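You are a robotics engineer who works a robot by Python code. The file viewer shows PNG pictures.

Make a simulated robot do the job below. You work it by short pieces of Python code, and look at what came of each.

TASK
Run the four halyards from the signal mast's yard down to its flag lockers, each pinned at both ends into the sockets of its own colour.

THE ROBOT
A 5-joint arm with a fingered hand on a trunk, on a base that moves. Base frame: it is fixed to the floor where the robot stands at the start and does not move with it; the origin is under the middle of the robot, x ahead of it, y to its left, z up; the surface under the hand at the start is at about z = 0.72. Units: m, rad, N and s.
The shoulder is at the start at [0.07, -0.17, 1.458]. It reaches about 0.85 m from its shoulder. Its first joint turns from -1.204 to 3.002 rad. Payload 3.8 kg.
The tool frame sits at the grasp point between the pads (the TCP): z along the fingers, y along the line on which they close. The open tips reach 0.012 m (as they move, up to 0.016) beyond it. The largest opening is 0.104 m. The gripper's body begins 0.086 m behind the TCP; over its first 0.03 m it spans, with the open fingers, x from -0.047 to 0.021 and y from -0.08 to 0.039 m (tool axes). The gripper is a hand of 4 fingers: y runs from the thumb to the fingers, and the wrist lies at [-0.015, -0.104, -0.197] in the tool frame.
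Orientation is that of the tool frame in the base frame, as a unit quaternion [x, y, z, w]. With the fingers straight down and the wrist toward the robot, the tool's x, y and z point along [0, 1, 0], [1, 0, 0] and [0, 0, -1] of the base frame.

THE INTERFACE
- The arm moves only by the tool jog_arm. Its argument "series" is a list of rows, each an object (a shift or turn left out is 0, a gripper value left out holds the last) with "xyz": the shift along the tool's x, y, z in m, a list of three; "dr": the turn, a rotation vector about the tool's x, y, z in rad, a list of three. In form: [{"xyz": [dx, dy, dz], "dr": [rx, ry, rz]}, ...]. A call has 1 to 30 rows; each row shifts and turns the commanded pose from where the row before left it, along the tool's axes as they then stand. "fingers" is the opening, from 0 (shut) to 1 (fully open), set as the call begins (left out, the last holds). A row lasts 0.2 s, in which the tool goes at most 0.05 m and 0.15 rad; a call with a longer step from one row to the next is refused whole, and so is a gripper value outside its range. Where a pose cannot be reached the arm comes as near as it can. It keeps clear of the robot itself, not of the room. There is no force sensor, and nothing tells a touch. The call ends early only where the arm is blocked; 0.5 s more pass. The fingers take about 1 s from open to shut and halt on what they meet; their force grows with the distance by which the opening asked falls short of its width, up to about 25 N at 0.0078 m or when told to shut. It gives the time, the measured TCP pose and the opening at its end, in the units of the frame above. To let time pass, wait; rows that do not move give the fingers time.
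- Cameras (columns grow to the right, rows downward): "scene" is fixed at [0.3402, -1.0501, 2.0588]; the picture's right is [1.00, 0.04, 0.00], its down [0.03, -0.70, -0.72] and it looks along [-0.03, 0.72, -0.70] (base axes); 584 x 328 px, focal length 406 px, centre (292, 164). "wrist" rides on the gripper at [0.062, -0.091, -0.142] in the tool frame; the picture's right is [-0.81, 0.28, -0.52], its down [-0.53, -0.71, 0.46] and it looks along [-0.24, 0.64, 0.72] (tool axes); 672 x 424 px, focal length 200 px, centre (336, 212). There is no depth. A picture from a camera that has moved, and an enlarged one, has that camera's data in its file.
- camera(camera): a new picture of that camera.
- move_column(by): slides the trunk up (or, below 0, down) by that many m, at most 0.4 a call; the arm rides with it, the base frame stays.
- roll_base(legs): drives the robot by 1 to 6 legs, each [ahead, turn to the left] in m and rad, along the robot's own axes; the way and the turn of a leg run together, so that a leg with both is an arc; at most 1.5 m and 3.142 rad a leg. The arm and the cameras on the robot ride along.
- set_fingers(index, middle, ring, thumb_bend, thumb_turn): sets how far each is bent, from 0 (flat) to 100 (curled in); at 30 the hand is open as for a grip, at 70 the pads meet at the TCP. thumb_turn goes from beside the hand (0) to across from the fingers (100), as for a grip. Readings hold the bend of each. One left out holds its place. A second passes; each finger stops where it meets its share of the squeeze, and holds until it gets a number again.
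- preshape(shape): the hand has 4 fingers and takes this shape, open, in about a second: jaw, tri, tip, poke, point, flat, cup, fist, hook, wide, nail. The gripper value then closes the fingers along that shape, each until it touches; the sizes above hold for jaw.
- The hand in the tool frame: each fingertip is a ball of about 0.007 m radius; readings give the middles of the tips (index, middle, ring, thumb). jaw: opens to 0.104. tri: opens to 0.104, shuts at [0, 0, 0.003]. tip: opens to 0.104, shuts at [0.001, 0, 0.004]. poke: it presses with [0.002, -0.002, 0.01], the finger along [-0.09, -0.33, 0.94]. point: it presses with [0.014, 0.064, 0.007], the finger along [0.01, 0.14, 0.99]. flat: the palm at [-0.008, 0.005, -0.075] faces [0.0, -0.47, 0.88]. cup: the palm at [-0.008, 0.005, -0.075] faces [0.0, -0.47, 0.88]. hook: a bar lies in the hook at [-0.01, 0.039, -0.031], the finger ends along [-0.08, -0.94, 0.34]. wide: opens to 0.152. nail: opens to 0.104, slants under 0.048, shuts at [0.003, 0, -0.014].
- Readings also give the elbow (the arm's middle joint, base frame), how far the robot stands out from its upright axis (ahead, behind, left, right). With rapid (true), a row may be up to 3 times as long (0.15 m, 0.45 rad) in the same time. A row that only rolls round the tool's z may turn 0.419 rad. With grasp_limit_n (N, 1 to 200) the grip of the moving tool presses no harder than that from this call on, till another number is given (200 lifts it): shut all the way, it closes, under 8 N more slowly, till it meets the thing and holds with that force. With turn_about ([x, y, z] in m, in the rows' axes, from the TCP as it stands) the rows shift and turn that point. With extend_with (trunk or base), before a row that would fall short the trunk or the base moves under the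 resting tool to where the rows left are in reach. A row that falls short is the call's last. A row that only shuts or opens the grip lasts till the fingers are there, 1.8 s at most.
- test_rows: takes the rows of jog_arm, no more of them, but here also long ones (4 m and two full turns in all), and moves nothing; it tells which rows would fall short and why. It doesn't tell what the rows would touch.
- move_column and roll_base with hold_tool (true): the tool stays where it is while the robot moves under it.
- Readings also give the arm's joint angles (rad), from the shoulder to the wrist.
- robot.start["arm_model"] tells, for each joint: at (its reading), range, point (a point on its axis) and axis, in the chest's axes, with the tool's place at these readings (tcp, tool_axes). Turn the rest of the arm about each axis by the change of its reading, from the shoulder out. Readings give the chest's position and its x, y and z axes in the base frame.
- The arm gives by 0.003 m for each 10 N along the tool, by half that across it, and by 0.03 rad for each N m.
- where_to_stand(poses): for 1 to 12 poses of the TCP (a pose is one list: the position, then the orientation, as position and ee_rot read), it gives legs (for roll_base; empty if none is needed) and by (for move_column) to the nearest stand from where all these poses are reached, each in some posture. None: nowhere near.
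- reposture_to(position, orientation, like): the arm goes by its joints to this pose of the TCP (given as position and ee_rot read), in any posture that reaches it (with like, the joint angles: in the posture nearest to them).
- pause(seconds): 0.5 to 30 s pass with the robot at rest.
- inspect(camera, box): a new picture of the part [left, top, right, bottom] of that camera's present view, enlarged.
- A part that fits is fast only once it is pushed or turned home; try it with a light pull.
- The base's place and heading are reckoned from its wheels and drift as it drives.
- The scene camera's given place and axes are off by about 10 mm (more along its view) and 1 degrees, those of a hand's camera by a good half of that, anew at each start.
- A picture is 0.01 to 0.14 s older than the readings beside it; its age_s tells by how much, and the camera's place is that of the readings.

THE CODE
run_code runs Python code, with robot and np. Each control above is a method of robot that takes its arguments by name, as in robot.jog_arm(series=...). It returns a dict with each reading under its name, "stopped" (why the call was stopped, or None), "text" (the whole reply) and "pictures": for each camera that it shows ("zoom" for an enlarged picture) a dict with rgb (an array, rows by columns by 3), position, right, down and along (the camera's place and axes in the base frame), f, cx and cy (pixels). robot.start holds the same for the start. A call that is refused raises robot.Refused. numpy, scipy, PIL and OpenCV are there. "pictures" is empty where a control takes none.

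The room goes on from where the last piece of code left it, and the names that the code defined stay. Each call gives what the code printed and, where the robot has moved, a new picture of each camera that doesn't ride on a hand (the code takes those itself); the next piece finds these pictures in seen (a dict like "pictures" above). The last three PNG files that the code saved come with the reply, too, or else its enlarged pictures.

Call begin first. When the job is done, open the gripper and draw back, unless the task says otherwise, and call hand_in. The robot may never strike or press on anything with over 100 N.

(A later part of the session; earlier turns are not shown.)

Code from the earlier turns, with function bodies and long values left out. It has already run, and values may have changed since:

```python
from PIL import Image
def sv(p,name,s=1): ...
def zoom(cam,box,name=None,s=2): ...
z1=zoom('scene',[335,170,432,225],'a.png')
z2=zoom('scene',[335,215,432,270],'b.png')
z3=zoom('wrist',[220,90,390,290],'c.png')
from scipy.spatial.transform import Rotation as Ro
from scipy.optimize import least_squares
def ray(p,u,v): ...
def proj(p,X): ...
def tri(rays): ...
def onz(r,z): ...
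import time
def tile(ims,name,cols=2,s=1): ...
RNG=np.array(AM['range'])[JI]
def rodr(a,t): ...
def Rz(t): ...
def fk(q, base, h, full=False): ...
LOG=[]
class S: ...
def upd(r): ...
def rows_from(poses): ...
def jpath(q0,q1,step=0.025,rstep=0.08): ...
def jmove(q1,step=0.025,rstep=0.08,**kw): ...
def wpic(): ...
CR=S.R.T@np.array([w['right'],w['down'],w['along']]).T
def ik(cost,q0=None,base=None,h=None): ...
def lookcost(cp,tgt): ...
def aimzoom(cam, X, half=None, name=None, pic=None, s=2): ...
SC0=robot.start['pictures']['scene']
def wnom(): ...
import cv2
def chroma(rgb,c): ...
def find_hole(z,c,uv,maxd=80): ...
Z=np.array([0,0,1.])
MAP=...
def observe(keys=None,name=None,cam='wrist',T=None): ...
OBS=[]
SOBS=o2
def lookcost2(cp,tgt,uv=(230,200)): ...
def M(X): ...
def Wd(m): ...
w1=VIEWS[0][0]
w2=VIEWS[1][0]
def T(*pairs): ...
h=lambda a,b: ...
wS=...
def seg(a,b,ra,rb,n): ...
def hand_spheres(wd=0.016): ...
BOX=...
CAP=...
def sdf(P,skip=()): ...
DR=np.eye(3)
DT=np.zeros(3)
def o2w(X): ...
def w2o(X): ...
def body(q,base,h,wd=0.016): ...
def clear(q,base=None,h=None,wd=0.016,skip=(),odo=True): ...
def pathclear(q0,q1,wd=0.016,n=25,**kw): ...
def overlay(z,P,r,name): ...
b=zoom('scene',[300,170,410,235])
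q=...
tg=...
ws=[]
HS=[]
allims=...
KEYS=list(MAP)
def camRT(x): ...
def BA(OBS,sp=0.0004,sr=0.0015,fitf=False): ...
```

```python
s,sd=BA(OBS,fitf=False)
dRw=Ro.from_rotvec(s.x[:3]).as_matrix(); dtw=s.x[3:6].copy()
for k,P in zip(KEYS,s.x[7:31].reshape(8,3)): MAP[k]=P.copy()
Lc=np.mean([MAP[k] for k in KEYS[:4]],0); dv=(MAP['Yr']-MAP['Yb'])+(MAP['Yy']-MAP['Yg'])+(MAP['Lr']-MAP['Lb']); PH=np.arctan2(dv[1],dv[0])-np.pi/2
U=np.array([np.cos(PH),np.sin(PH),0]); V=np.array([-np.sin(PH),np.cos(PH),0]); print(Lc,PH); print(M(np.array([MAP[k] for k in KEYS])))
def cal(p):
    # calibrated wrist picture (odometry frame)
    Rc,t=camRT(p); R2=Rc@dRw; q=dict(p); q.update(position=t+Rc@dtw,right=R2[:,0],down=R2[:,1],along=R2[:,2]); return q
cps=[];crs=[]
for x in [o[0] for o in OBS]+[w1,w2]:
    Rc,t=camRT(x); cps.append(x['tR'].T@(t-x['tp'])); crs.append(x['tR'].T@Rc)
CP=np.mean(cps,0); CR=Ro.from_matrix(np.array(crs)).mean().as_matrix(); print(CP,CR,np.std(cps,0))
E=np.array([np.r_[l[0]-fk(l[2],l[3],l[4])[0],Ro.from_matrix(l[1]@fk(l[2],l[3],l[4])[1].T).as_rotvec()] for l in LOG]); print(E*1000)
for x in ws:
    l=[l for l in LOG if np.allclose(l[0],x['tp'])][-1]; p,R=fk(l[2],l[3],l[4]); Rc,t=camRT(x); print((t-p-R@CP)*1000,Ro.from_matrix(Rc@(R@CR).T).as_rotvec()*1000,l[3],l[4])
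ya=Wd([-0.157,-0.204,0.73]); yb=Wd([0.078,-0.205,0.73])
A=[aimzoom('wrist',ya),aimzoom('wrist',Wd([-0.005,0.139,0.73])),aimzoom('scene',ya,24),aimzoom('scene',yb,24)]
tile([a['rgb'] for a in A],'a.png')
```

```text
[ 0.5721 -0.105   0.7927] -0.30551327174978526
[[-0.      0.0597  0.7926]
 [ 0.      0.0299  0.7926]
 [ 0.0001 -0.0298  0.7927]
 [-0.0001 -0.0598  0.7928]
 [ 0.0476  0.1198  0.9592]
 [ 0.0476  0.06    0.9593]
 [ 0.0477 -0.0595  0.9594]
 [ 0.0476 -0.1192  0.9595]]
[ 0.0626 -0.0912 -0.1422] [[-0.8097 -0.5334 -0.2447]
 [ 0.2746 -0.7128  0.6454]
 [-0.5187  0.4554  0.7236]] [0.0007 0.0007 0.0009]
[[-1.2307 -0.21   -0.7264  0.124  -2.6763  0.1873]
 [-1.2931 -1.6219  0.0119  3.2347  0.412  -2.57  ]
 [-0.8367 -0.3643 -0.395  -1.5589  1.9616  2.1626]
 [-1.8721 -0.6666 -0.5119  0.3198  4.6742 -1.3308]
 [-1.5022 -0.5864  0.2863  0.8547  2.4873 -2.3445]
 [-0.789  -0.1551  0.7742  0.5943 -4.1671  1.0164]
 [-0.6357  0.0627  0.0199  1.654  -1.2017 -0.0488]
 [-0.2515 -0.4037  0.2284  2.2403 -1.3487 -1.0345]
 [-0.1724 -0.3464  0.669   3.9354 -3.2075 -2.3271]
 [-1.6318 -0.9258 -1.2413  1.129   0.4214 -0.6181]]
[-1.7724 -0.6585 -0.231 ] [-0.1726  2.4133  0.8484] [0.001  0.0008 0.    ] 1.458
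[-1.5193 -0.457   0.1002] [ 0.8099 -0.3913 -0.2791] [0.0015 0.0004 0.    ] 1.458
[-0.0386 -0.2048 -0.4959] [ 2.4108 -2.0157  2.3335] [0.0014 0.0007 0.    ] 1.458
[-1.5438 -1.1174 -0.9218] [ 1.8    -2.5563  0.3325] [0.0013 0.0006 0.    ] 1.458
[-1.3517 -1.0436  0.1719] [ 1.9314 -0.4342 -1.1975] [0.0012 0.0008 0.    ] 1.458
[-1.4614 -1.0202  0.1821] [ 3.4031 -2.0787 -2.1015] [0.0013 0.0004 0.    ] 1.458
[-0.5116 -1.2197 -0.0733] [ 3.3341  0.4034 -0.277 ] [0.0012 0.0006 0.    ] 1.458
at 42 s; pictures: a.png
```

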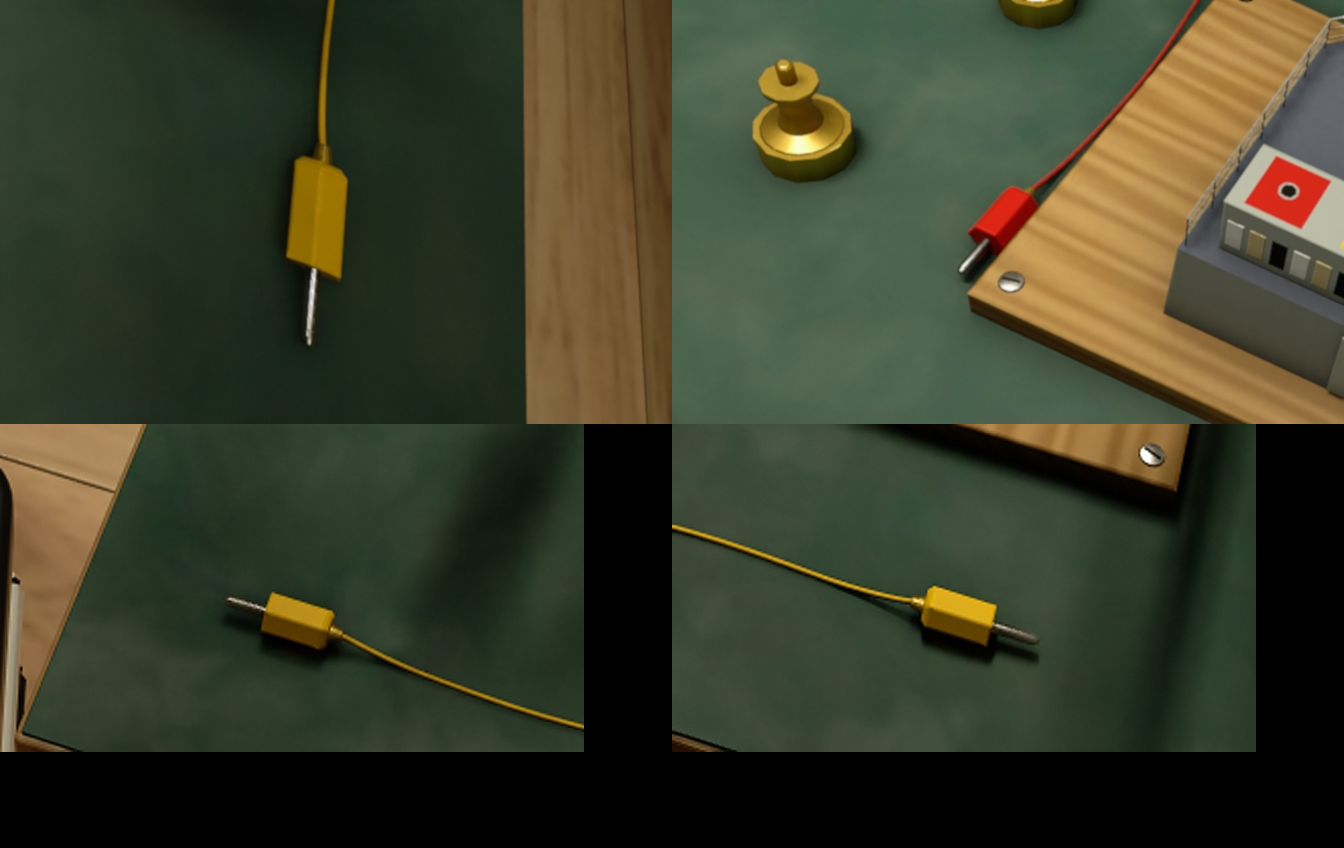

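```python
for x in ws: x['cam']='wrist'
W=[cal(x) for x in ws]; z3c=cal(z3); A0=cal(A[0]); A1=cal(A[1]); w1c=cal(w1); w2c=cal(w2)
# zoom helper on stored pictures, for picking points
def crop(p,X,r=20,s=6):
    c=proj(p,X); x0=int(c[0])-r;y0=int(c[1])-r
    im=np.array(Image.fromarray(p['rgb']).crop((x0,y0,x0+2*r,y0+2*r)).resize((2*r*s,2*r*s),Image.BICUBIC))
    cv2.drawMarker(im,(int((c[0]-x0)*s),int((c[1]-y0)*s)),(255,0,255),cv2.MARKER_CROSS,8,1); return im
# scene camera fit: rays of scene + wrist to common points
pairs={ # name: (scene pic, uv), [(wrist pic, uv)...]
'scrFL':((z2,h(308,23)),[(A1,(338.5,282)),(z3c,h(379,453))]),
'brass':((z1,h(422,343)),[(A1,(111,64)),(z3c,h(312,313))]),
'redtip':((z1,h(314,534)),[(A1,(287,273)),(z3c,h(358,437))]),
'yeltip':((A[2],(226,177)),[(A0,(308.5,346))]),
'yelbase':((A[2],(337,209)),[(A0,(323.5,146))]),
'scrBL':((z2,h(745,142)),[(z3c,h(550,356))]),
'scrFR':((z2,h(121,646)),[(z3c,h(665,744))]),
'scrBR':((A[3],(480,30)),[(z3c,h(790,605))]),
'top':((z1,h(755,193)),[(z3c,h(946,108))]),
'antL':((z1,h(728,102)),[(z3c,h(621,76))]),
'bluetip':((z2,h(1020,266)),[(z3c,h(644,333))]),
}
def scal(p,v=None):
    v=SV if v is None else v
    Rc,t=camRT(p); R2=Rc@Ro.from_rotvec(v[:3]).as_matrix(); q=dict(p); q.update(position=t+Rc@v[3:6],right=R2[:,0],down=R2[:,1],along=R2[:,2]); return q
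names=list(pairs)
def res(v):
    out=[v[:3]/0.017,v[3:6]/[0.01,0.01,0.02]]; P=v[6:].reshape(-1,3)
    for x in SOBS: out.append((proj(scal(x,v),MAP[x['k']])-x['uv'])/0.3)
    for n,X in zip(names,P):
        (p,uv),l=pairs[n]; out.append((proj(scal(p,v),X)-uv)/(p['f']/2400*0.7))
        for p,uv in l: out.append((proj(p,X)-uv)/(p['f']*0.002))
    return np.concatenate(out)
P0=np.array([tri([ray(pairs[n][0][0],*pairs[n][0][1])]+[ray(p,*uv) for p,uv in pairs[n][1]])[0] for n in names])
s=least_squares(res,np.r_[np.zeros(6),P0.ravel()],x_scale=1e-3); SV=s.x[:6].copy(); print(2*s.cost,len(s.fun)-len(s.x),SV)
for n,X in zip(names,s.x[6:].reshape(-1,3)): print(n,M(X))
print(np.round(s.fun,1))
H=hand_spheres(0.0158)
for k,nm in zip((0,3,4),'abc'):
    z,p,R,t=HS[k]; overlay(scal(z),H[:,:3]@R.T+p,H[:,3],nm+'.png')
```

```text
17.870736999355913 25 [ 0.0002  0.0029  0.0018 -0.0017 -0.0108  0.0088]
scrFL [-0.0322  0.1306  0.7325]
brass [-0.0138  0.2168  0.7613]
redtip [-0.0331  0.148   0.726 ]
yeltip [-0.1779 -0.1979  0.7256]
yelbase [-0.1418 -0.1971  0.7265]
scrBL [0.1193 0.1302 0.7334]
scrFR [-0.0319 -0.1305  0.7329]
scrBR [ 0.1197 -0.131   0.735 ]
top [0.0782 0.0002 1.0932]
antL [0.0666 0.1347 0.9933]
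bluetip [0.214  0.1127 0.7294]
[ 0.   0.2  0.1 -0.2 -1.1  0.4  0.2  0.1  0.2  0.3  0.1 -0.  -0.8 -0.3 -0.3  0.3  0.3  0.4 -0.2 -1.6  0.2 -0.4 -0.   0.8  0.6 -0.1 -0.1  0.1  0.5
 -0.1 -0.7 -0.3 -0.4 -0.1  0.1 -0.4  1.7  0.1 -0.2  1.8  0.2 -0.2 -0.   0.8 -0.3  0.1  0.1 -0.8 -0.2  0.1  0.1 -0.8  0.1 -0.3  0.   0.5  0.1 -0.4
  0.1  0.7 -0.2  0.3  0.  -0.9]
at 42 s; pictures: a.png, b.png, c.png
```

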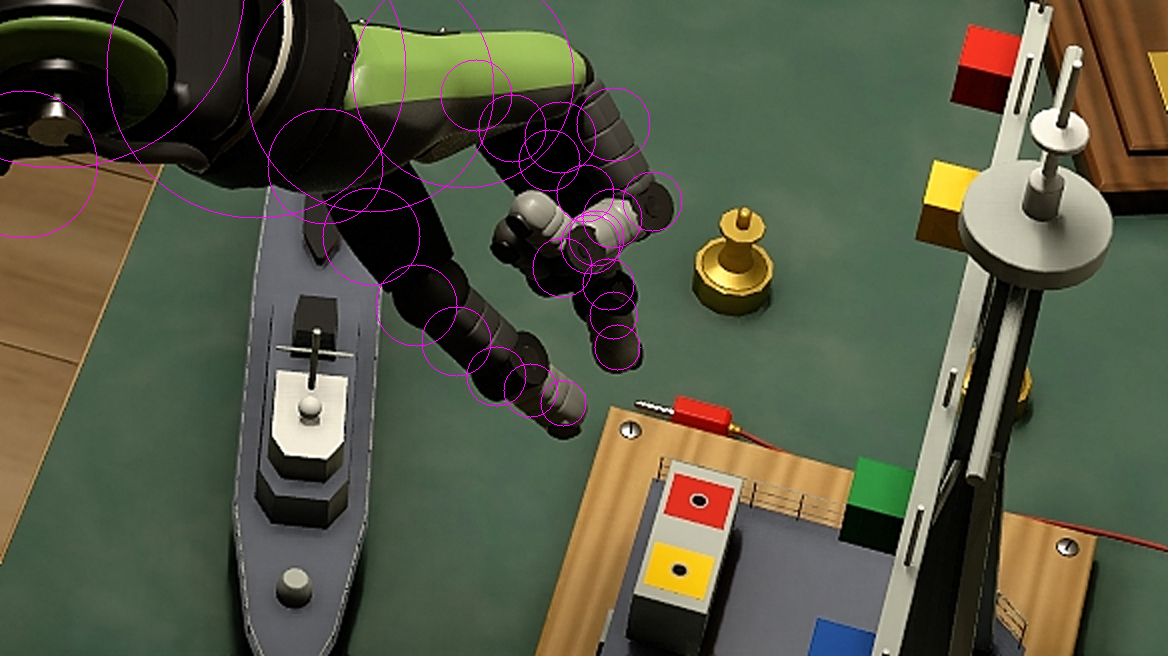

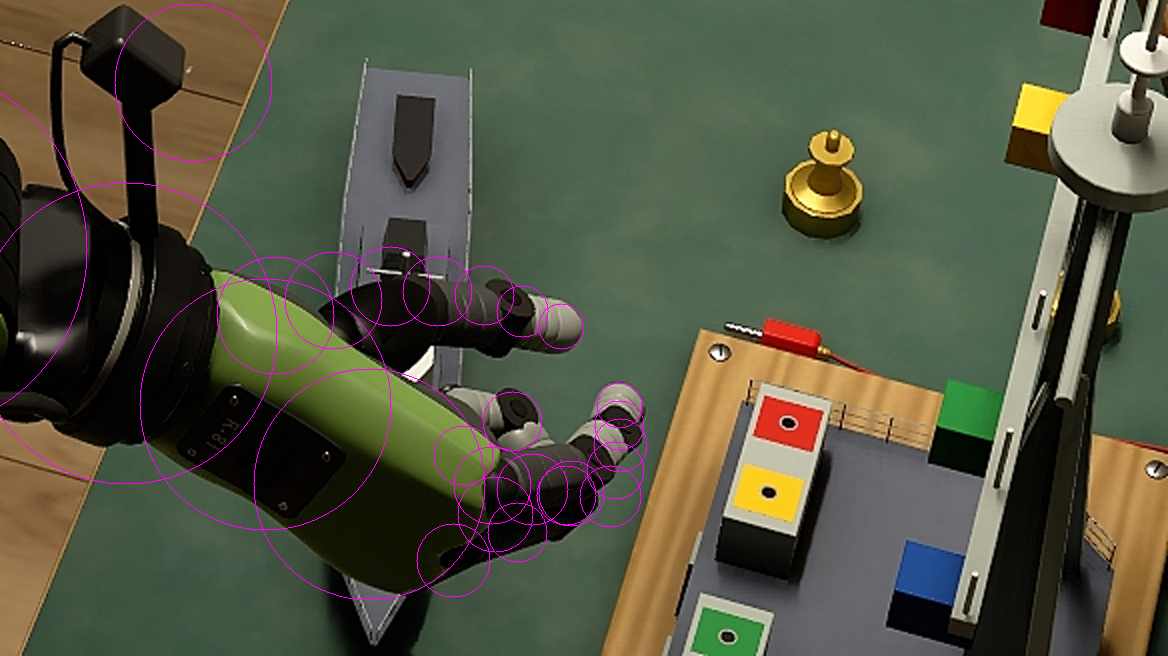

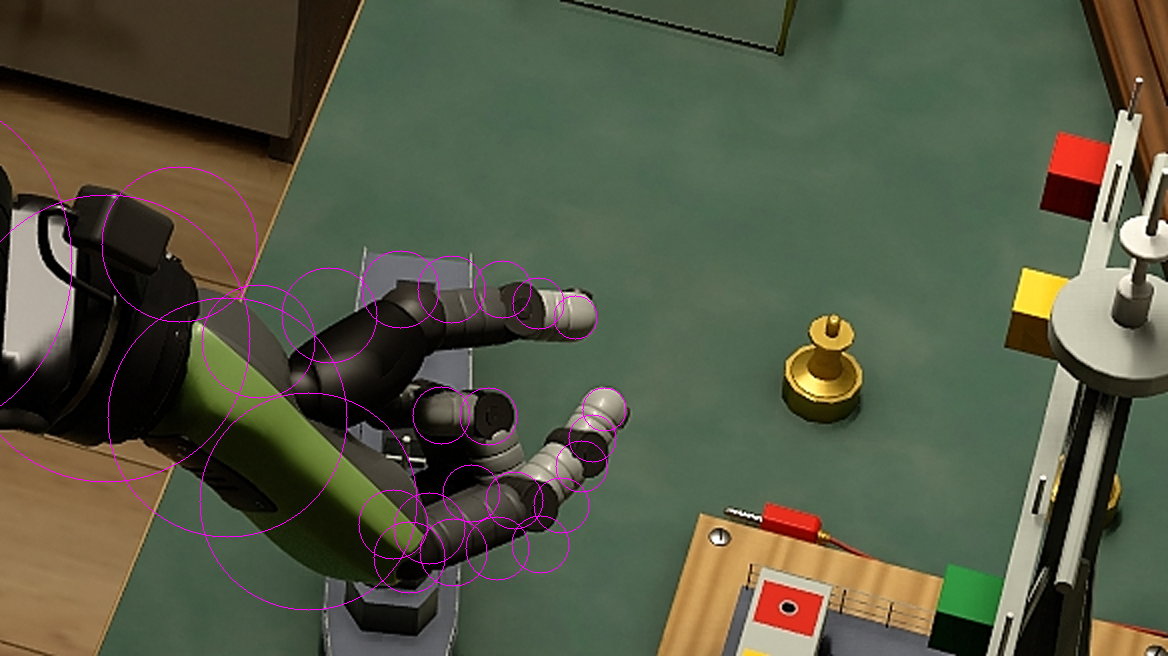

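```python
SCc=scal(SC0); z1c=scal(z1); z2c=scal(z2); wSc=cal(wS)
print('bow',*T((z3c,h(477,717)),(w1c,(245,228)),(w2c,(201,232))))
print('stern1',*T((z3c,h(30,468)),(w1c,(220,95)),(w2c,(165,17))))
print('stern2',*T((z3c,h(100,422)),(w1c,(244,98)),(w2c,(204,38))))
hs3=scal(HS[3][0])
print('boatmast',*T((z3c,h(292,548)),(w2c,(218,120)),(scal(HS[0][0]),h(317,330))))
print('boatdome',*T((z3c,h(316,586)),(w2c,(204,135)),(scal(HS[0][0]),h(310,407))))
print('brass2',*T((z3c,h(456,285)),(w2c,(324,130))))
print('uyardL',*T((z3c,h(724,116)),(w2c,(474,138)),(z1c,h(752,180))))
print('disc',*T((z3c,h(860,215)),(z1c,h(715,345))))
print('mastfoot',*T((z3c,h(660,497)),(z2c,h(543,368))))
print('deckcorner',*T((z3c,h(647,648)),(z2c,h(213,475))))
print('case',*T((wSc,h(160,192)),(SCc,(345,151))),*T((wSc,h(297,182)),(SCc,(368,156))))
for n,a in [('caseb1',(342,170)),('caseb2',(365,176)),('tabFR',(285,285)),('tabBR',(432,327)),('tabFL',(352,119)),('tabBL',(452,140)),('pl1',(384,148)),('pl2',(410,147)),('pl3',(428,197)),('pl4',(400,198)),('yel1',(307,274)),('yel2',(370,294)),('blue2',(411,293)),('g1',(441,173)),('g2',(437,209))]:
    print(n,M(onz(ray(SCc,*a),0.722)))
for n,a,zz in [('deck1',(213,475),0.768),('deck2',(524,563),0.768),('deck3',(640,523),0.768),('deck4',(700,243),0.768),('deck0',(335,75),0.768),('lk1',(246,413),.7927),('lk2',(324,431),.7927),('lk3',(363,284),.7927),('lk4',(288,265),.7927)]: print(n,M(onz(ray(z2c,*h(*a)),zz)))
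def onu(r,u):
    o,d=r; return M(o+d*(u-M(o)[0])/(d@U))
print('blocks',[M(onz(ray(z2c,*h(*a)),0.9705)) for a in ((495,213),(483,261),(553,225))],[M(onz(ray(z2c,*h(*a)),0.9485)) for a in ((475,299),)])
print('leg',[M(onz(ray(SCc,*a),0.45)) for a in ((299,320),(311,320))], M(np.array([0,0,0.])))
```

```text
bow [-0.1127 -0.0391  0.7562] [0.0008 0.0012 0.0009]
stern1 [-0.1812  0.2014  0.7477] [0.0011 0.0003 0.0009]
stern2 [-0.1423  0.2124  0.7469] [0.0012 0.0016 0.0013]
boatmast [-0.1335  0.0771  0.8042] [0.004  0.0055 0.0018]
boatdome [-0.1325  0.0645  0.7794] [0.0004 0.0003 0.0002]
brass2 [0.0916 0.2055 0.7471] [0.0008 0.0008]
uyardL [0.0791 0.0849 1.0113] [0.0011 0.0014 0.0012]
disc [0.0785 0.0014 1.0294] [0.0002 0.0002]
mastfoot [ 0.0723 -0.0106  0.7712] [0.0012 0.0012]
deckcorner [-0.0157 -0.0801  0.7666] [0.003 0.003]
case [-0.1708  0.3722  0.8544] [0.0014 0.0014] [-0.068   0.3725  0.8542] [0.0003 0.0003]
caseb1 [-0.1757  0.383   0.722 ]
caseb2 [-0.0662  0.3809  0.722 ]
tabFR [-0.2199 -0.2602  0.722 ]
tabBR [ 0.298  -0.2384  0.722 ]
tabFL [-0.2238  0.7767  0.722 ]
tabBL [0.2927 0.7797 0.722 ]
pl1 [-0.0195  0.6029  0.722 ]
pl2 [0.1004 0.654  0.722 ]
pl3 [0.221  0.3481 0.722 ]
pl4 [0.1066 0.3008 0.722 ]
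yel1 [-0.1589 -0.1906  0.722 ]
yel2 [ 0.0775 -0.1907  0.722 ]
blue2 [ 0.2145 -0.1373  0.722 ]
g1 [0.2614 0.5194 0.722 ]
g2 [0.2646 0.2918 0.722 ]
deck1 [-0.0176 -0.0838  0.768 ]
deck2 [ 0.0798 -0.0823  0.768 ]
deck3 [ 0.1109 -0.056   0.768 ]
deck4 [0.1105 0.0558 0.768 ]
deck0 [-0.0162  0.083   0.768 ]
lk1 [-0.0119 -0.0752  0.7927]
lk2 [ 0.0123 -0.0734  0.7927]
lk3 [ 0.0118 -0.0155  0.7927]
lk4 [-0.0122 -0.0163  0.7927]
blocks [array([ 0.0472, -0.1122,  0.9705]), array([ 0.0473, -0.1292,  0.9705]), array([ 0.063 , -0.1108,  0.9705])] [array([ 0.0476, -0.1258,  0.9485])]
leg [array([-0.1674, -0.2461,  0.45  ]), array([-0.1213, -0.2295,  0.45  ])] [-0.5772 -0.0719  0.    ]
at 42 s; pictures: none, as the robot has not moved
```

```python
def hand_spheres(wd=0.016):
    e=(wd-0.014)/2
    I=[(0,0.014+e,0.004),(0.002,0.025+e*.75,-0.005),(0.005,0.036+e*.4,-0.025),(0.01,0.034,-0.068)]
    Tb=[(0,-0.014-e,0.004),(0,-0.021-e*.75,-0.013),(0,-0.028-e*.4,-0.045),(0,-0.022,-0.085)]
    s=seg(I[0],I[1],.007,.0075,3)+seg(I[1],I[2],.0075,.009,3)[1:]+seg(I[2],I[3],.009,.011,4)[1:]
    s+=seg(Tb[0],Tb[1],.007,.009,3)+seg(Tb[1],Tb[2],.009,.012,4)[1:]+seg(Tb[2],Tb[3],.012,.017,3)[1:]
    s+=[[-0.009,0.027,-0.026,.009],[-0.009,0.003,-0.028,.009],[-0.03,0.027,-0.031,.009],[-0.027,0.002,-0.034,.009],[-0.033,0.028,-0.058,.011],[-0.01,0.03,-0.055,.011]]
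    s+=[[-0.012,0.012,-0.092,.03],[-0.012,-0.02,-0.112,.034],[-0.015,-0.06,-0.14,.04],[-0.015,-0.104,-0.197,.05],[0.066,-0.101,-0.153,.02],[0.035,-0.085,-0.148,.01]]
    return np.array(s)
BOX.update({'table':([-0.224,-0.26,0.69],[0.30,0.78,0.7205]),'board':([-0.045,-0.143,0.72],[0.132,0.143,0.7325]),'deck':([-0.018,-0.084,0.72],[0.111,0.084,0.768]),
'railR':([-0.018,-0.084,0.76],[0.111,-0.081,0.778]),'railL':([-0.018,0.081,0.76],[0.111,0.084,0.778]),'lockL':([-0.012,0.015,0.76],[0.012,0.075,0.7927]),'lockR':([-0.012,-0.075,0.76],[0.012,-0.015,0.7927]),
'yard':([0.062,-0.138,0.966],[0.071,0.138,0.977]),'case':([-0.178,0.37,0.72],[-0.062,0.73,0.858]),'plinth':([-0.02,0.3,0.72],[0.222,0.655,0.745])})
for c,vv in zip('rygb',(0.12,0.06,-0.06,-0.12)): BOX['Y'+c]=([0.0476,vv-0.01,0.949],[0.066,vv+0.01,0.97])
CAP.update({'boat':([-0.117,-0.02,0.738],[-0.16,0.195,0.732],0.021),'boatsup':([-0.131,0.055,0.762],[-0.142,0.11,0.758],0.02),'boatmast':([-0.135,0.08,0.77],[-0.135,0.08,0.80],0.012),'br2':([0.09,0.205,0.73],[0.09,0.205,0.75],0.014),'br1':([-0.014,0.217,0.73],[-0.014,0.217,0.75],0.014)})
def mbase(bu,bv,hd): X=Wd([bu,bv,0]); return np.array([X[0],X[1],PH+np.radians(hd)])
def bmodel(b): m=M([b[0],b[1],0]); return np.array([m[0],m[1],np.degrees(b[2]-PH)])
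def dirm(deg): return U*np.cos(np.radians(deg))+V*np.sin(np.radians(deg))
LO=RNG[:,0]+0.08; HI=RNG[:,1]-0.08; LO[1]=-0.13; LO[2]=0.25; LO[0]=-0.75
CT=np.array([0,0,0.0036])
def pt(th): return np.array([np.cos(np.radians(th)),0,np.sin(np.radians(th))])
def solve(task,base,q0=None,h0=1.4,hfix=False,margin=0.012,skip=(),wd=0.016,wcl=3,extra=None,qreg=2e-4):
    # base in WORLD (map) frame
    def f(v):
        q=v[:5];h=h0 if hfix else v[5]; p,R=fk(q,base,h); out=[task(p,R)]
        if wcl:
            P,r=body(q,base,h,wd); D=(sdf(M(P),skip)[0]-r[:,None]).min(1); m=np.minimum(margin,0.001+0.35*np.linalg.norm(P-p-R@CT,axis=1)-0.005)
            m[len(P)-10:]=0.04
            out.append(wcl*0.1*np.maximum(m-D,0))
        out.append(qreg*(q-qq)); out.append([qreg*5*(v[5]-h0)])
        if extra: out.append(extra(q,h,p,R))
        return np.concatenate(out)
    qq=np.clip(S.q if q0 is None else np.array(q0,float),LO+1e-4,HI-1e-4)
    s=least_squares(f,np.r_[qq,np.clip(h0,0.951,1.469)],bounds=(np.r_[LO,0.95],np.r_[HI,1.47]),max_nfev=60)
    q=s.x[:5];h=h0 if hfix else s.x[5]; p,R=fk(q,base,h)
    return q,h,float(np.linalg.norm(task(p,R)))
def t_plug(X,ax,ct,p_t,wa=0.1):
    return lambda p,R:np.r_[p+R@ct-X,wa*(R@p_t-ax)]
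def t_pick(X,ax,th,dth=0,sgn=1):
    def f(p,R):
        t=np.degrees(np.arctan2(R[:,2]@ax,sgn*R[:,0]@ax)); y=sgn*np.cross(-Z,ax)
        return np.r_[p+R@CT-X,0.1*(R[:,1]-y),0.002*(max(abs(t-th)-dth,0)),2e-5*(t-th)]
    return f
def ahead(R): a=R@np.array([0,0.602,0.799]); return round(np.degrees(np.arctan2(a@V,a@U))),round(np.degrees(np.arcsin(-a[2])))
AX={k:(-Z if k[0]=='L' else U) for k in KEYS}
def best(task,base,seeds=((0.2,0.1,1.4,-0.3,0.8),(0.2,0.1,1.6,-1.2,-0.5),(0.1,0.6,1.3,-0.6,0),(0.3,0.3,1.3,-1.0,2.0),(0.3,0.3,1.3,-1.0,-2.0)),**kw):
    out=[]
    for sd in seeds:
        q,hh,e=solve(task,base,sd,**kw); c=clear(q,base,hh,wd=kw.get('wd',0.016),skip=kw.get('skip',()),odo=False); out.append((round(e,3),-round(c[0],3),q,hh,c))
        if e<0.001 and c[0]>0: break
    out.sort(key=lambda x:x[:2]); return out[0]
t0=time.time()
for bm in [(-0.577,-0.072,17.5),(-0.55,0.1,10),(-0.55,0.2,0),(-0.55,0.27,0)]:
    b=mbase(*bm); print(bm)
    for k in KEYS:
        e,_,q,hh,c=best(t_plug(MAP[k]-0.0105*AX[k],AX[k],CT,pt(28)),b); print('  ',k,e,q,round(hh,3),c,ahead(fk(q,b,hh)[1]))
print(time.time()-t0)
```

```text
(-0.577, -0.072, 17.5)
   Lr 0.049 [ 0.4535 -0.13    0.25    0.3937 -1.2294] 1.453 (0.007, 'lockL', 0) (24, 27)
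   Ly 0.022 [ 0.4231 -0.13    0.25    0.4657 -1.3244] 1.453 (0.0035, 'lockL', 0) (24, 24)
   Lg 0.0 [ 0.0252 -0.1211  1.1973 -0.039  -1.3911] 1.371 (0.0034, 'lockR', 8) (20, 22)
   Lb 0.0 [-0.0098 -0.0726  1.2584 -0.0631 -1.3386] 1.367 (0.0036, 'lockR', 8) (19, 22)
   Yr 0.05 [ 0.5366 -0.13    0.9643 -1.1642  2.0991] 1.47 (0.0003, 'yard', 8) (39, 70)
   Yy 0.003 [ 0.3602 -0.13    1.2267 -1.143   2.246 ] 1.47 (0.0022, 'Yy', 8) (34, 64)
   Yg 0.0 [ 0.266   0.0394  1.419  -1.2939  2.1997] 1.47 (0.0033, 'Yg', 0) (12, 68)
   Yb 0.0 [ 0.2319  0.1345  1.4696 -1.3403  2.1745] 1.47 (0.0034, 'Yb', 0) (-3, 68)
(-0.55, 0.1, 10)
   Lr 0.0 [-0.0495 -0.124   1.2476 -0.0144 -1.3947] 1.378 (0.0032, 'lockL', 8) (13, 22)
   Ly 0.0 [-0.0723 -0.0705  1.2959 -0.0378 -1.3359] 1.375 (0.0034, 'lockL', 8) (11, 22)
   Lg 0.0 [-0.1138  0.0477  1.379  -0.079  -1.2092] 1.364 (0.0034, 'lockR', 8) (9, 22)
   Lb 0.0 [-0.1334  0.1125  1.4131 -0.0948 -1.14  ] 1.358 (0.0036, 'lockR', 8) (8, 22)
   Yr 0.0 [ 0.2408 -0.0998  1.4288 -1.2587  2.094 ] 1.47 (0.0034, 'Yr', 8) (24, 66)
   Yy 0.0 [ 0.2187 -0.0039  1.4866 -1.3138  2.0698] 1.47 (0.0033, 'Yy', 0) (11, 68)
   Yg 0.0 [ 0.1821  0.1962  1.5294 -1.3535  2.0276] 1.47 (0.0034, 'Yg', 0) (-19, 67)
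   Yb 0.0 [ 0.1652  0.2961  1.5165 -1.3377  2.009 ] 1.47 (0.0037, 'Yb', 0) (-31, 64)
(-0.55, 0.2, 0)
   Lr 0.0 [-0.0136 -0.1122  1.2376 -0.0399 -1.3821] 1.372 (0.0032, 'lockL', 8) (3, 22)
   Ly 0.0 [-0.0223 -0.0578  1.2758 -0.0676 -1.3225] 1.367 (0.0034, 'lockL', 8) (1, 22)
   Lg 0.0 [-0.034   0.0579  1.3359 -0.116  -1.198 ] 1.354 (0.0034, 'lockR', 8) (-1, 22)
   Lb 0.0 [-0.0375  0.1186  1.3572 -0.1357 -1.1324] 1.347 (0.0036, 'lockR', 8) (-3, 22)
   Yr 0.0 [ 0.2886 -0.0919  1.3787 -1.2815  1.909 ] 1.47 (0.0034, 'Yr', 8) (14, 67)
   Yy 0.0 [ 0.2875  0.0027  1.4009 -1.3038  1.8797] 1.47 (0.0033, 'Yy', 0) (0, 68)
   Yg 0.0 [ 0.2945  0.1905  1.3727 -1.2771  1.8215] 1.47 (0.0035, 'Yg', 0) (-27, 65)
   Yb 0.0 [ 0.3044  0.2797  1.3211 -1.2284  1.7911] 1.47 (0.0038, 'Yb', 0) (-36, 62)
(-0.55, 0.27, 0)
   Lr 0.0 [-0.032   0.0191  1.3223 -0.1039 -1.2404] 1.358 (0.0032, 'lockL', 8) (0, 22)
   Ly 0.0 [-0.0353  0.0785  1.3436 -0.1229 -1.1755] 1.352 (0.0034, 'lockL', 8) (-2, 22)
   Lg 0.0 [-0.0382  0.201   1.3729 -0.1557 -1.0435] 1.338 (0.0034, 'lockR', 8) (-4, 22)
   Lb 0.0 [-0.0369  0.2626  1.3757 -0.1653 -0.9767] 1.331 (0.0036, 'lockR', 8) (-6, 22)
   Yr 0.0 [ 0.2871  0.0189  1.4028 -1.3053  1.8751] 1.47 (0.0035, 'Yr', 8) (-3, 68)
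   Yy 0.0 [ 0.2899  0.1137  1.3962 -1.2996  1.8455] 1.47 (0.0035, 'Yy', 0) (-17, 67)
   Yg 0.0 [ 0.3134  0.3177  1.4823 -1.3946  1.7766] 1.416 (0.0037, 'Yg', 0) (-40, 61)
   Yb 0.0 [ 0.3274  0.376   1.2218 -1.1404  1.7528] 1.47 (0.0039, 'Yb', 0) (-44, 58)
4.474869251251221
at 42 s; pictures: none, as the robot has not moved
```

```python
b=mbase(-0.55,0.12,5)
t0=time.time()
for uv in [(-0.09,-0.12),(-0.07,-0.18),(0.02,-0.18),(-0.075,-0.05),(-0.07,0.16),(-0.02,0.17),(0.04,0.17)]:
    print(uv)
    for psi in range(-120,181,30):
        e,_,q,hh,c=best(t_pick(Wd([*uv,0.7285]),dirm(psi),20,12),b,wd=0.028,wcl=0,skip=('table',))
        R=fk(q,b,hh)[1]
        if e<0.004: print('   ',psi,e,q,round(hh,3),c,'th',round(np.degrees(np.arcsin(R[:,2]@dirm(psi)))))
print(time.time()-t0)
```

```text
(-0.09, -0.12)
    -120 0.0 [ 0.8707  0.122   0.25   -1.9271 -2.4792] 1.238 (-0.0042, 'Yg', 28) th 30
    30 0.003 [-0.143   0.5242  2.4333 -1.6163  1.5772] 1.05 (0.0246, 'board', 2) th 32
    60 0.0 [-0.0704  0.2234  1.1451 -0.4077  0.7985] 1.407 (0.0121, 'board', 2) th 16
(-0.07, -0.18)
    -120 0.003 [ 0.9155  0.2273  0.25   -1.9271 -2.6139] 1.215 (-0.0156, 'Yb', 28) th 27
    30 0.0 [-0.1499  0.5692  2.1321 -1.4411  1.5149] 1.129 (0.033, 'board', 8) th 23
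    60 0.0 [ 0.0524  0.2873  0.9532 -0.4021  0.739 ] 1.417 (0.0409, 'board', 0) th 9
(0.02, -0.18)
    30 0.0 [ 0.1094  0.4719  1.8795 -1.3606  1.3944] 1.117 (0.0106, 'board', 9) th 26
    60 0.0 [ 0.3753  0.2641  0.595  -0.3647  0.6376] 1.396 (0.0185, 'board', 9) th 8
(-0.075, -0.05)
    60 0.0 [-0.0805  0.1258  1.2314 -0.4108  0.8079] 1.387 (-0.0018, 'boat', 10) th 23
(-0.07, 0.16)
(-0.02, 0.17)
(0.04, 0.17)
15.276631832122803
at 42 s; pictures: none, as the robot has not moved
```

```python
LEGS=np.array([[-0.16,-0.2],[-0.16,0.72],[0.24,-0.2]])
def base_pen(bm,edge=0.27):
    u,v=bm[0],bm[1]; d=np.maximum(np.array([-0.224,-0.26])-[u,v],np.array([u,v])-[0.3,0.78]); de=np.linalg.norm(np.maximum(d,0))+min(d.max(),0)
    return np.r_[max(edge-de,0),np.maximum(0.385-np.linalg.norm(LEGS-[u,v],axis=1),0),max(u+0.06,0),max(-0.74-v,0),max(v-0.62,0),max(-0.8-u,0)]
def plan_base(tasks,bm0,seeds,h0=1.3,edge=0.27,skip=('table',),wd=0.024,margin=0.02,breg=1e-3):
    n=len(tasks); lo=LO+0.05; hi=HI-0.08; lo[2]=0.45
    def f(v):
        bm=np.r_[v[:2],np.degrees(v[2])]; b=mbase(*bm); out=[base_pen(bm,edge),breg*(v[:3]-v0[:3])]
        for i,t in enumerate(tasks):
            q=v[3+6*i:8+6*i];hh=v[8+6*i]; p,R=fk(q,b,hh); out.append(t(p,R))
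            P,r=body(q,b,hh,wd); D=(sdf(M(P),skip)[0]-r[:,None]).min(1); m=np.minimum(margin,0.35*np.linalg.norm(P-p-R@CT,axis=1)-0.004); m[len(P)-10:]=0.04
            out.append(0.3*np.maximum(m-D,0)); out.append(1e-3*(q[1:4]-[0.15,1.3,-0.6])); out.append([1e-4*(q[4])])
        return np.concatenate(out)
    v0=np.r_[bm0[:2],np.radians(bm0[2]),np.concatenate([np.r_[np.clip(s,lo+1e-3,hi-1e-3),h0] for s in seeds])]
    s=least_squares(f,v0,bounds=(np.r_[-9,-9,-9,np.tile(np.r_[lo,0.98],n)],np.r_[9,9,9,np.tile(np.r_[hi,1.46],n)]),max_nfev=80)
    v=s.x; bm=np.r_[v[:2],np.degrees(v[2])]; b=mbase(*bm); res=[]
    for i,t in enumerate(tasks):
        q=v[3+6*i:8+6*i];hh=v[8+6*i]; p,R=fk(q,b,hh); res.append((q,round(hh,3),round(float(np.linalg.norm(t(p,R))),4),clear(q,b,hh,wd,skip,odo=False),ahead(R)))
    return bm,res,round(float(np.sqrt(2*s.cost)),4)
def th_of(q,b,hh,ax,sgn=1): R=fk(q,b,hh)[1]; return round(np.degrees(np.arctan2(R[:,2]@ax,sgn*R[:,0]@ax)),1)
cur=bmodel(S.base); print(cur)
Xb=Wd([0.2145,-0.14,0.7285])
for th in (-25,-10,5):
    e,_,q,hh,c=best(t_pick(Xb,dirm(-92),th,5,-1),S.base,wd=0.028,skip=('table',),h0=1.1); print('cur',th,e,q,hh,c)
    print(plan_base([t_pick(Xb,dirm(-92),th,5,-1)],cur,[(0.8,0.1,0.8,-0.7,0)],h0=1.1))
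print('yellow'); 
print(plan_base([t_pick(Wd([-0.158,-0.197,0.7285]),dirm(178),28,3)],[-0.15,-0.7,110],[(0.1,0.1,1.2,-0.4,0.8)]))
print(plan_base([t_pick(Wd([0.078,-0.197,0.7285]),dirm(0),28,3)],[-0.5,0.3,-40],[(0.5,0.3,1.2,-0.8,0.8)]))
print('red'); print(plan_base([t_pick(Wd([0.22,0.15,0.7285]),dirm(0),28,3)],[-0.5,0.6,-20],[(0.8,0.5,1.2,-1.0,1.2)],h0=1.1,edge=0.2))
print('green'); print(plan_base([t_pick(Wd([0.261,0.519,0.7285]),dirm(95),28,3)],[-0.45,0.35,20],[(0.8,0.1,0.8,-0.7,0.8)],h0=1.1,edge=0.2))
```

```text
[-0.5762 -0.071  17.5046]
cur -25 0.029 [ 0.7995  0.1981  0.491  -0.503   0.5087] 1.2175532550401593 (0.0078, 'Yb', 28)
(array([-0.5297, -0.3074, 22.2557]), [(array([ 0.8122, -0.0131,  0.8429, -0.9261,  0.5529]), np.float64(1.128), 0.0001, (0.0437, 'wall', 4), (23, 48))], 0.0006)
cur -10 0.009 [ 1.0086  0.2294  1.1007 -1.4408  0.2556] 0.9500000000000001 (0.0005, 'Yb', 25)
(array([-0.5433, -0.2365, 23.2178]), [(array([ 0.7857,  0.0937,  0.9046, -1.0157,  0.4736]), np.float64(1.134), 0.0001, (0.0329, 'yard', 25), (15, 51))], 0.0006)
cur 5 0.005 [ 1.0146  0.228   1.0913 -1.4411  0.196 ] 0.9500000000000001 (0.0006, 'Yb', 25)
(array([-0.3298, -0.5455, 80.5915]), [(array([ 0.3339,  0.6337,  1.6549, -1.8387,  1.2693]), np.float64(1.09), 0.0024, (0.0074, 'Yb', 25), (-1, 54))], 0.0048)
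yellow
(array([ -0.06  ,  -0.6836, 118.027 ]), [(array([-0.079 ,  0.0133,  1.3604, -0.5199,  0.6786]), np.float64(1.354), 0.0001, (0.0623, 'board', 20), (117, 46))], 0.0003)
(array([ -0.494 ,   0.4452, -11.515 ]), [(array([ 0.7244,  0.5333,  0.9695, -1.0312,  1.3345]), np.float64(1.068), 0.0001, (0.022, 'board', 10), (-56, 43))], 0.0009)
red
(array([-0.5237,  0.5939, 21.9115]), [(array([ 0.4791,  0.8081,  0.9657, -1.1426,  1.8613]), np.float64(1.101), 0.0001, (0.0314, 'board', 20), (-56, 43))], 0.0012)
green
(array([-0.424 ,  0.256 , 31.4071]), [(array([ 0.6089, -0.0084,  1.01  , -0.8277,  0.6216]), np.float64(1.179), 0.0075, (-0.001, 'plinth', 10), (32, 45))], 0.0126)
at 42 s; pictures: none, as the robot has not moved
```

```python
def wbase(b=None):
    b=S.base if b is None else b; X=o2w([b[0],b[1],0]); return np.array([X[0],X[1],b[2]+np.arctan2(DR[1,0],DR[0,0])])
def wrap(a): return (a+np.pi)%(2*np.pi)-np.pi
def legs_to(bm):
    b=wbase(); t=mbase(*bm); d=t[:2]-b[:2]; L=np.linalg.norm(d)
    if L<0.004: return [[0,float(wrap(t[2]-b[2]))]]
    opts=[]
    for sg in (1,-1):
        a=np.arctan2(sg*d[1],sg*d[0]); t1=wrap(a-b[2]); t2=wrap(t[2]-a); opts.append((abs(t1)+abs(t2),[[0,float(t1)],[float(sg*L),0],[0,float(t2)]]))
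    return min(opts)[1]
def legs_clear(legs,q=None,hh=None):
    b=wbase().copy(); out=[]; q=S.q if q is None else q
    for a,t in legs:
        for k in range(15):
            b[2]+=t/30; b[:2]+=a/15*np.array([np.cos(b[2]),np.sin(b[2])]); b[2]+=t/30
            out.append(clear(q,b,hh,odo=False))
    return min(out)
def column(hh):
    while abs(hh-S.h)>0.002:
        d=float(np.clip(hh-S.h,-0.4,0.4)); r=upd(robot.move_column(by=d))
        if r['stopped'] or abs(d)<0.4: break
def safe_jmove(q,minc=0.015,wd=0.016,skip=(),**kw):
    c=pathclear(S.q,q,wd=wd,skip=skip); 
    assert c[0]>minc,c
    return jmove(q,**kw)
QT=np.array([-0.1,0.05,2.3,-0.9,0.5]); print(fk(QT,S.base,S.h)[0])
safe_jmove(QT)
legs=legs_to([-0.55,-0.26,22]); print(legs,legs_clear(legs))
r=upd(robot.roll_base(legs=legs)); print(r['text']); print(bmodel(wbase()))
w=wpic(); sv(w,'a.png',2)
```

```text
[ 0.5192 -0.1505  1.177 ]
q err [-0.001 -0.001  0.004  0.001 -0.001] h 1.458
[[0, 1.4015583814529506], [-0.19084699763726334, 0], [0, -1.3230992177639829]] (0.1233, 'mtop', 0)
clock: 53.0
position: [0.4909, -0.3039, 1.1757]
ee_rot: [0.728, 0.581, 0.355, 0.084]
width: 0.014
shape: tip
bend: [64.0, 93.0, 95.0, 65.0, 100.0]
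fingertips: [[0.0007, 0.0142, 0.0041], [-0.0094, -0.0039, -0.0475], [-0.0256, -0.007, -0.0556], [0.0, -0.0158, 0.003]]
joint angles: [-0.101, 0.047, 0.0, 2.3, 0.0, -0.897, 0.497]
elbow: [0.0379, -0.3621, 1.1165]
trunk travel left (down, up): [-0.91, 0.03]
robot x, y, heading: [-0.0366, -0.1786, 0.049]
stands out: [0.542, 0.272, 0.309, 0.309]
chest position: [-0.0335, -0.1795, 1.459]
chest axes: [[0.9986, 0.0531, 0.0001], [-0.0531, 0.9986, 0.0003], [0.0, -0.0003, 1.0]]
[-0.5551 -0.2532 20.5484]
at 53 s; pictures: scene, a.png
```

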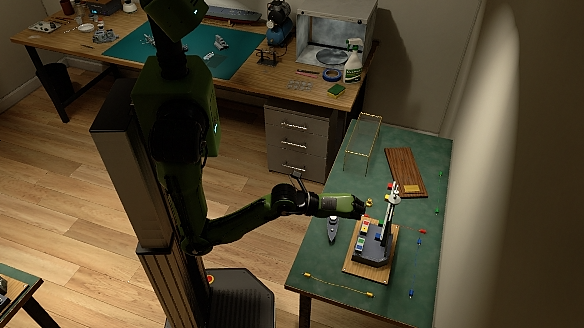

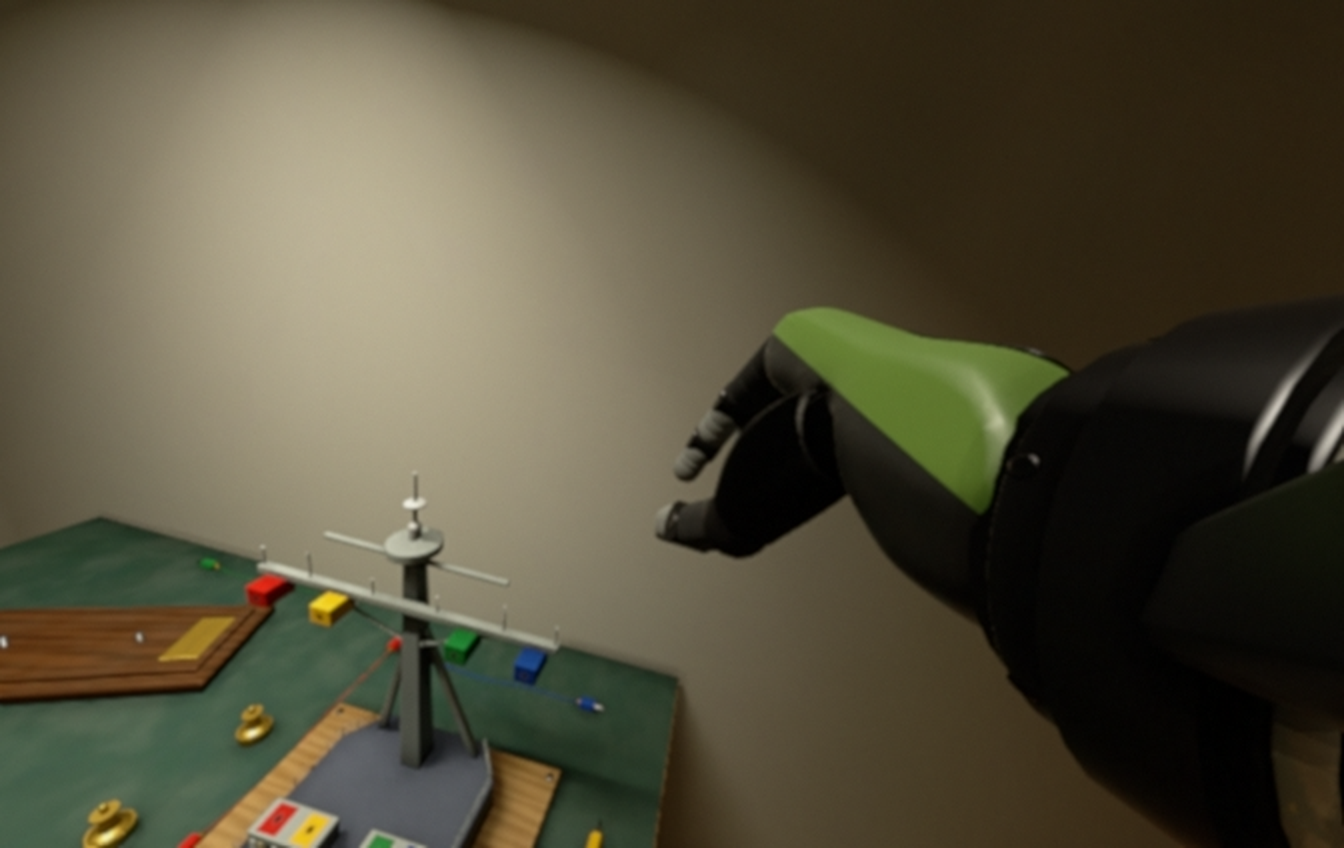

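```python
def safe_column(hh,minc=0.02,wd=0.016):
    c=min(clear(S.q,h=x,wd=wd) for x in np.linspace(S.h,hh,12)); assert c[0]>minc,c
    column(hh)
def wcal():
    return cal(wnom())
def tool_of(p):
    # tool pose (odometry frame) from a raw wrist picture
    Rc,t=camRT(p); R=Rc@CR.T; return t-R@CP,R
def observe2(keys=KEYS,maxd=150):
    obs=[];ims=[]
    for k in keys:
        X=w2o(MAP[k]); p=wcal(); d=X-p['position']
        if d@p['along']<0.02 or d@AX[k]<0.12*np.linalg.norm(d): continue
        c=proj(p,X)
        if not(4<c[0]<668 and 4<c[1]<420): continue
        z=aimzoom('wrist',X,pic=p); zc=cal(z); uv=proj(zc,X); hh=find_hole(z,k[1],uv,maxd=maxd)
        im=z['rgb'].copy()
        if hh is not None:
            o={a:b for a,b in zc.items() if a!='rgb'}; o.update(k=k,uv=hh[0],A=hh[1]); obs.append(o)
            cv2.drawMarker(im,tuple(int(x) for x in hh[0]),(255,0,255),cv2.MARKER_CROSS,12,1); uv=hh[0]
        x0=int(np.clip(uv[0]-60,0,im.shape[1]-120));y0=int(np.clip(uv[1]-60,0,im.shape[0]-120)); ims.append(im[y0:y0+120,x0:x0+120])
    return obs,ims
def localize(keys=KEYS,name=None,prior=(0.03,0.03,0.0007,0.03),obs=None,maxd=150):
    global DR,DT
    ims=[]
    if obs is None: obs,ims=observe2(keys,maxd)
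    if name and ims: tile(ims,name,cols=8)
    if len(obs)<2: print('localize: too few',[o['k'] for o in obs]); return obs
    Lo=w2o(Lc); a0=np.arctan2(DR[1,0],DR[0,0])
    def f(v):
        R=Rz(-(a0+v[3])); out=[np.r_[v[0],v[1],v[2]+Lo[2]-Lc[2],v[3]]/prior]
        for o in obs: out.append((proj(o,Lo+v[:3]+R@(MAP[o['k']]-Lc))-o['uv'])/2.0)
        return np.concatenate(out)
    s=least_squares(f,np.zeros(4),x_scale=1e-3,loss='soft_l1',f_scale=2); v=s.x
    DR=Rz(a0+v[3]); DT=Lc-DR@(Lo+v[:3])
    print('localize',[o['k'] for o in obs],'shift',v*1000,'res px',np.round(s.fun[4:]*2,1),'base',bmodel(wbase()))
    return obs
safe_column(1.17)
o=localize(name='a.png'); w=wpic(); sv(w,'b.png',1.5)
```

```text
localize ['Lr', 'Ly', 'Lg', 'Lb', 'Yr', 'Yy', 'Yg', 'Yb'] shift [-2.5711  0.8417 -0.2732  6.4463] res px [ 0.  -0.1  0.1  0.   0.  -0.  -0.2  0.  -0.2 -0.4  0.2 -0.1  0.2  0.2  0.  -0.1] base [-0.5517 -0.2575 20.9925]
at 57 s; pictures: scene, a.png, b.png
```

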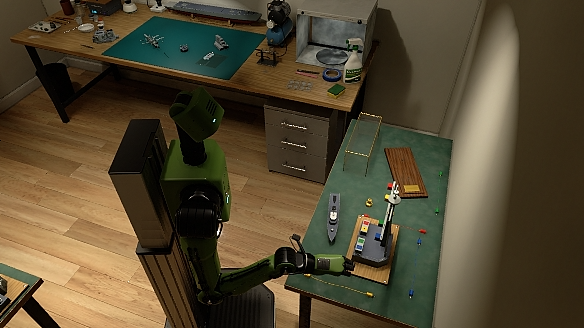

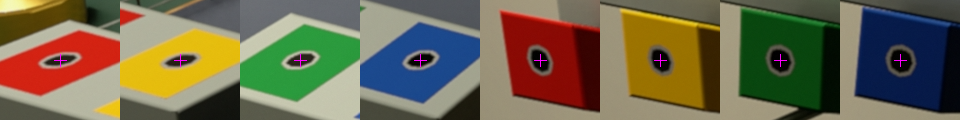

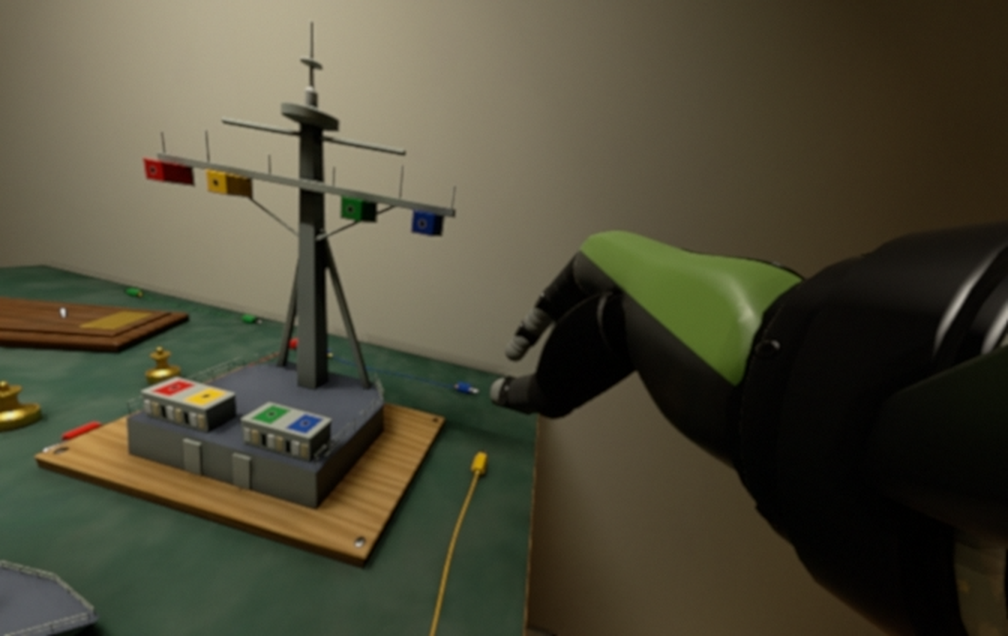

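```python
CAP['strL']=([0.075,0,0.92],[0.067,0.07,0.965],0.003); CAP['strR']=([0.075,0,0.92],[0.067,-0.07,0.965],0.003)
def here(): return fk(S.q,wbase(),S.h)
def plugfix(task,q0=None,**kw):
    kw.setdefault('wcl',0); return solve(task,wbase(),S.q if q0 is None else q0,h0=S.h,hfix=True,**kw)
Xb=Wd([0.2145,-0.14,0.7285])
q,hh,e=solve(t_pick(Xb,dirm(-92),-12,12,-1),wbase(),(0.8,0.1,0.9,-1,0.47),h0=1.13,wd=0.028,skip=('table',),margin=0.025); print(q,hh,e,clear(q,h=hh,wd=0.028,skip=('table',)),th_of(q,wbase(),hh,dirm(-92),-1))
qg=q;hg=hh
safe_column(hg)
qh,_,e=plugfix(t_pick(Xb+0.04*Z,dirm(-92),-12,12,-1),qg); print(qh,e,clear(qh))
qm,_,e=plugfix(t_pick(Wd([0.08,-0.2,0.83]),dirm(-92),-12,25,-1),qg); print(qm,e,pathclear(S.q,qm),pathclear(qm,qh))
```

```text
[ 0.8739  0.0334  0.8049 -0.9839  0.4771] 1.1113182279031644 7.90209319042491e-05 (0.0413, 'yard', 25) -16.0
[ 0.8831  0.0354  0.9302 -1.1194  0.4749] 7.607162642101777e-05 (0.0274, 'yard', 25)
[ 0.5493  0.0653  1.8307 -1.7018  0.4653] 2.772378305319853e-05 (0.0626, 'Yb', 26) (-0.0205, 'yard', 26)
at 58 s; pictures: scene
```

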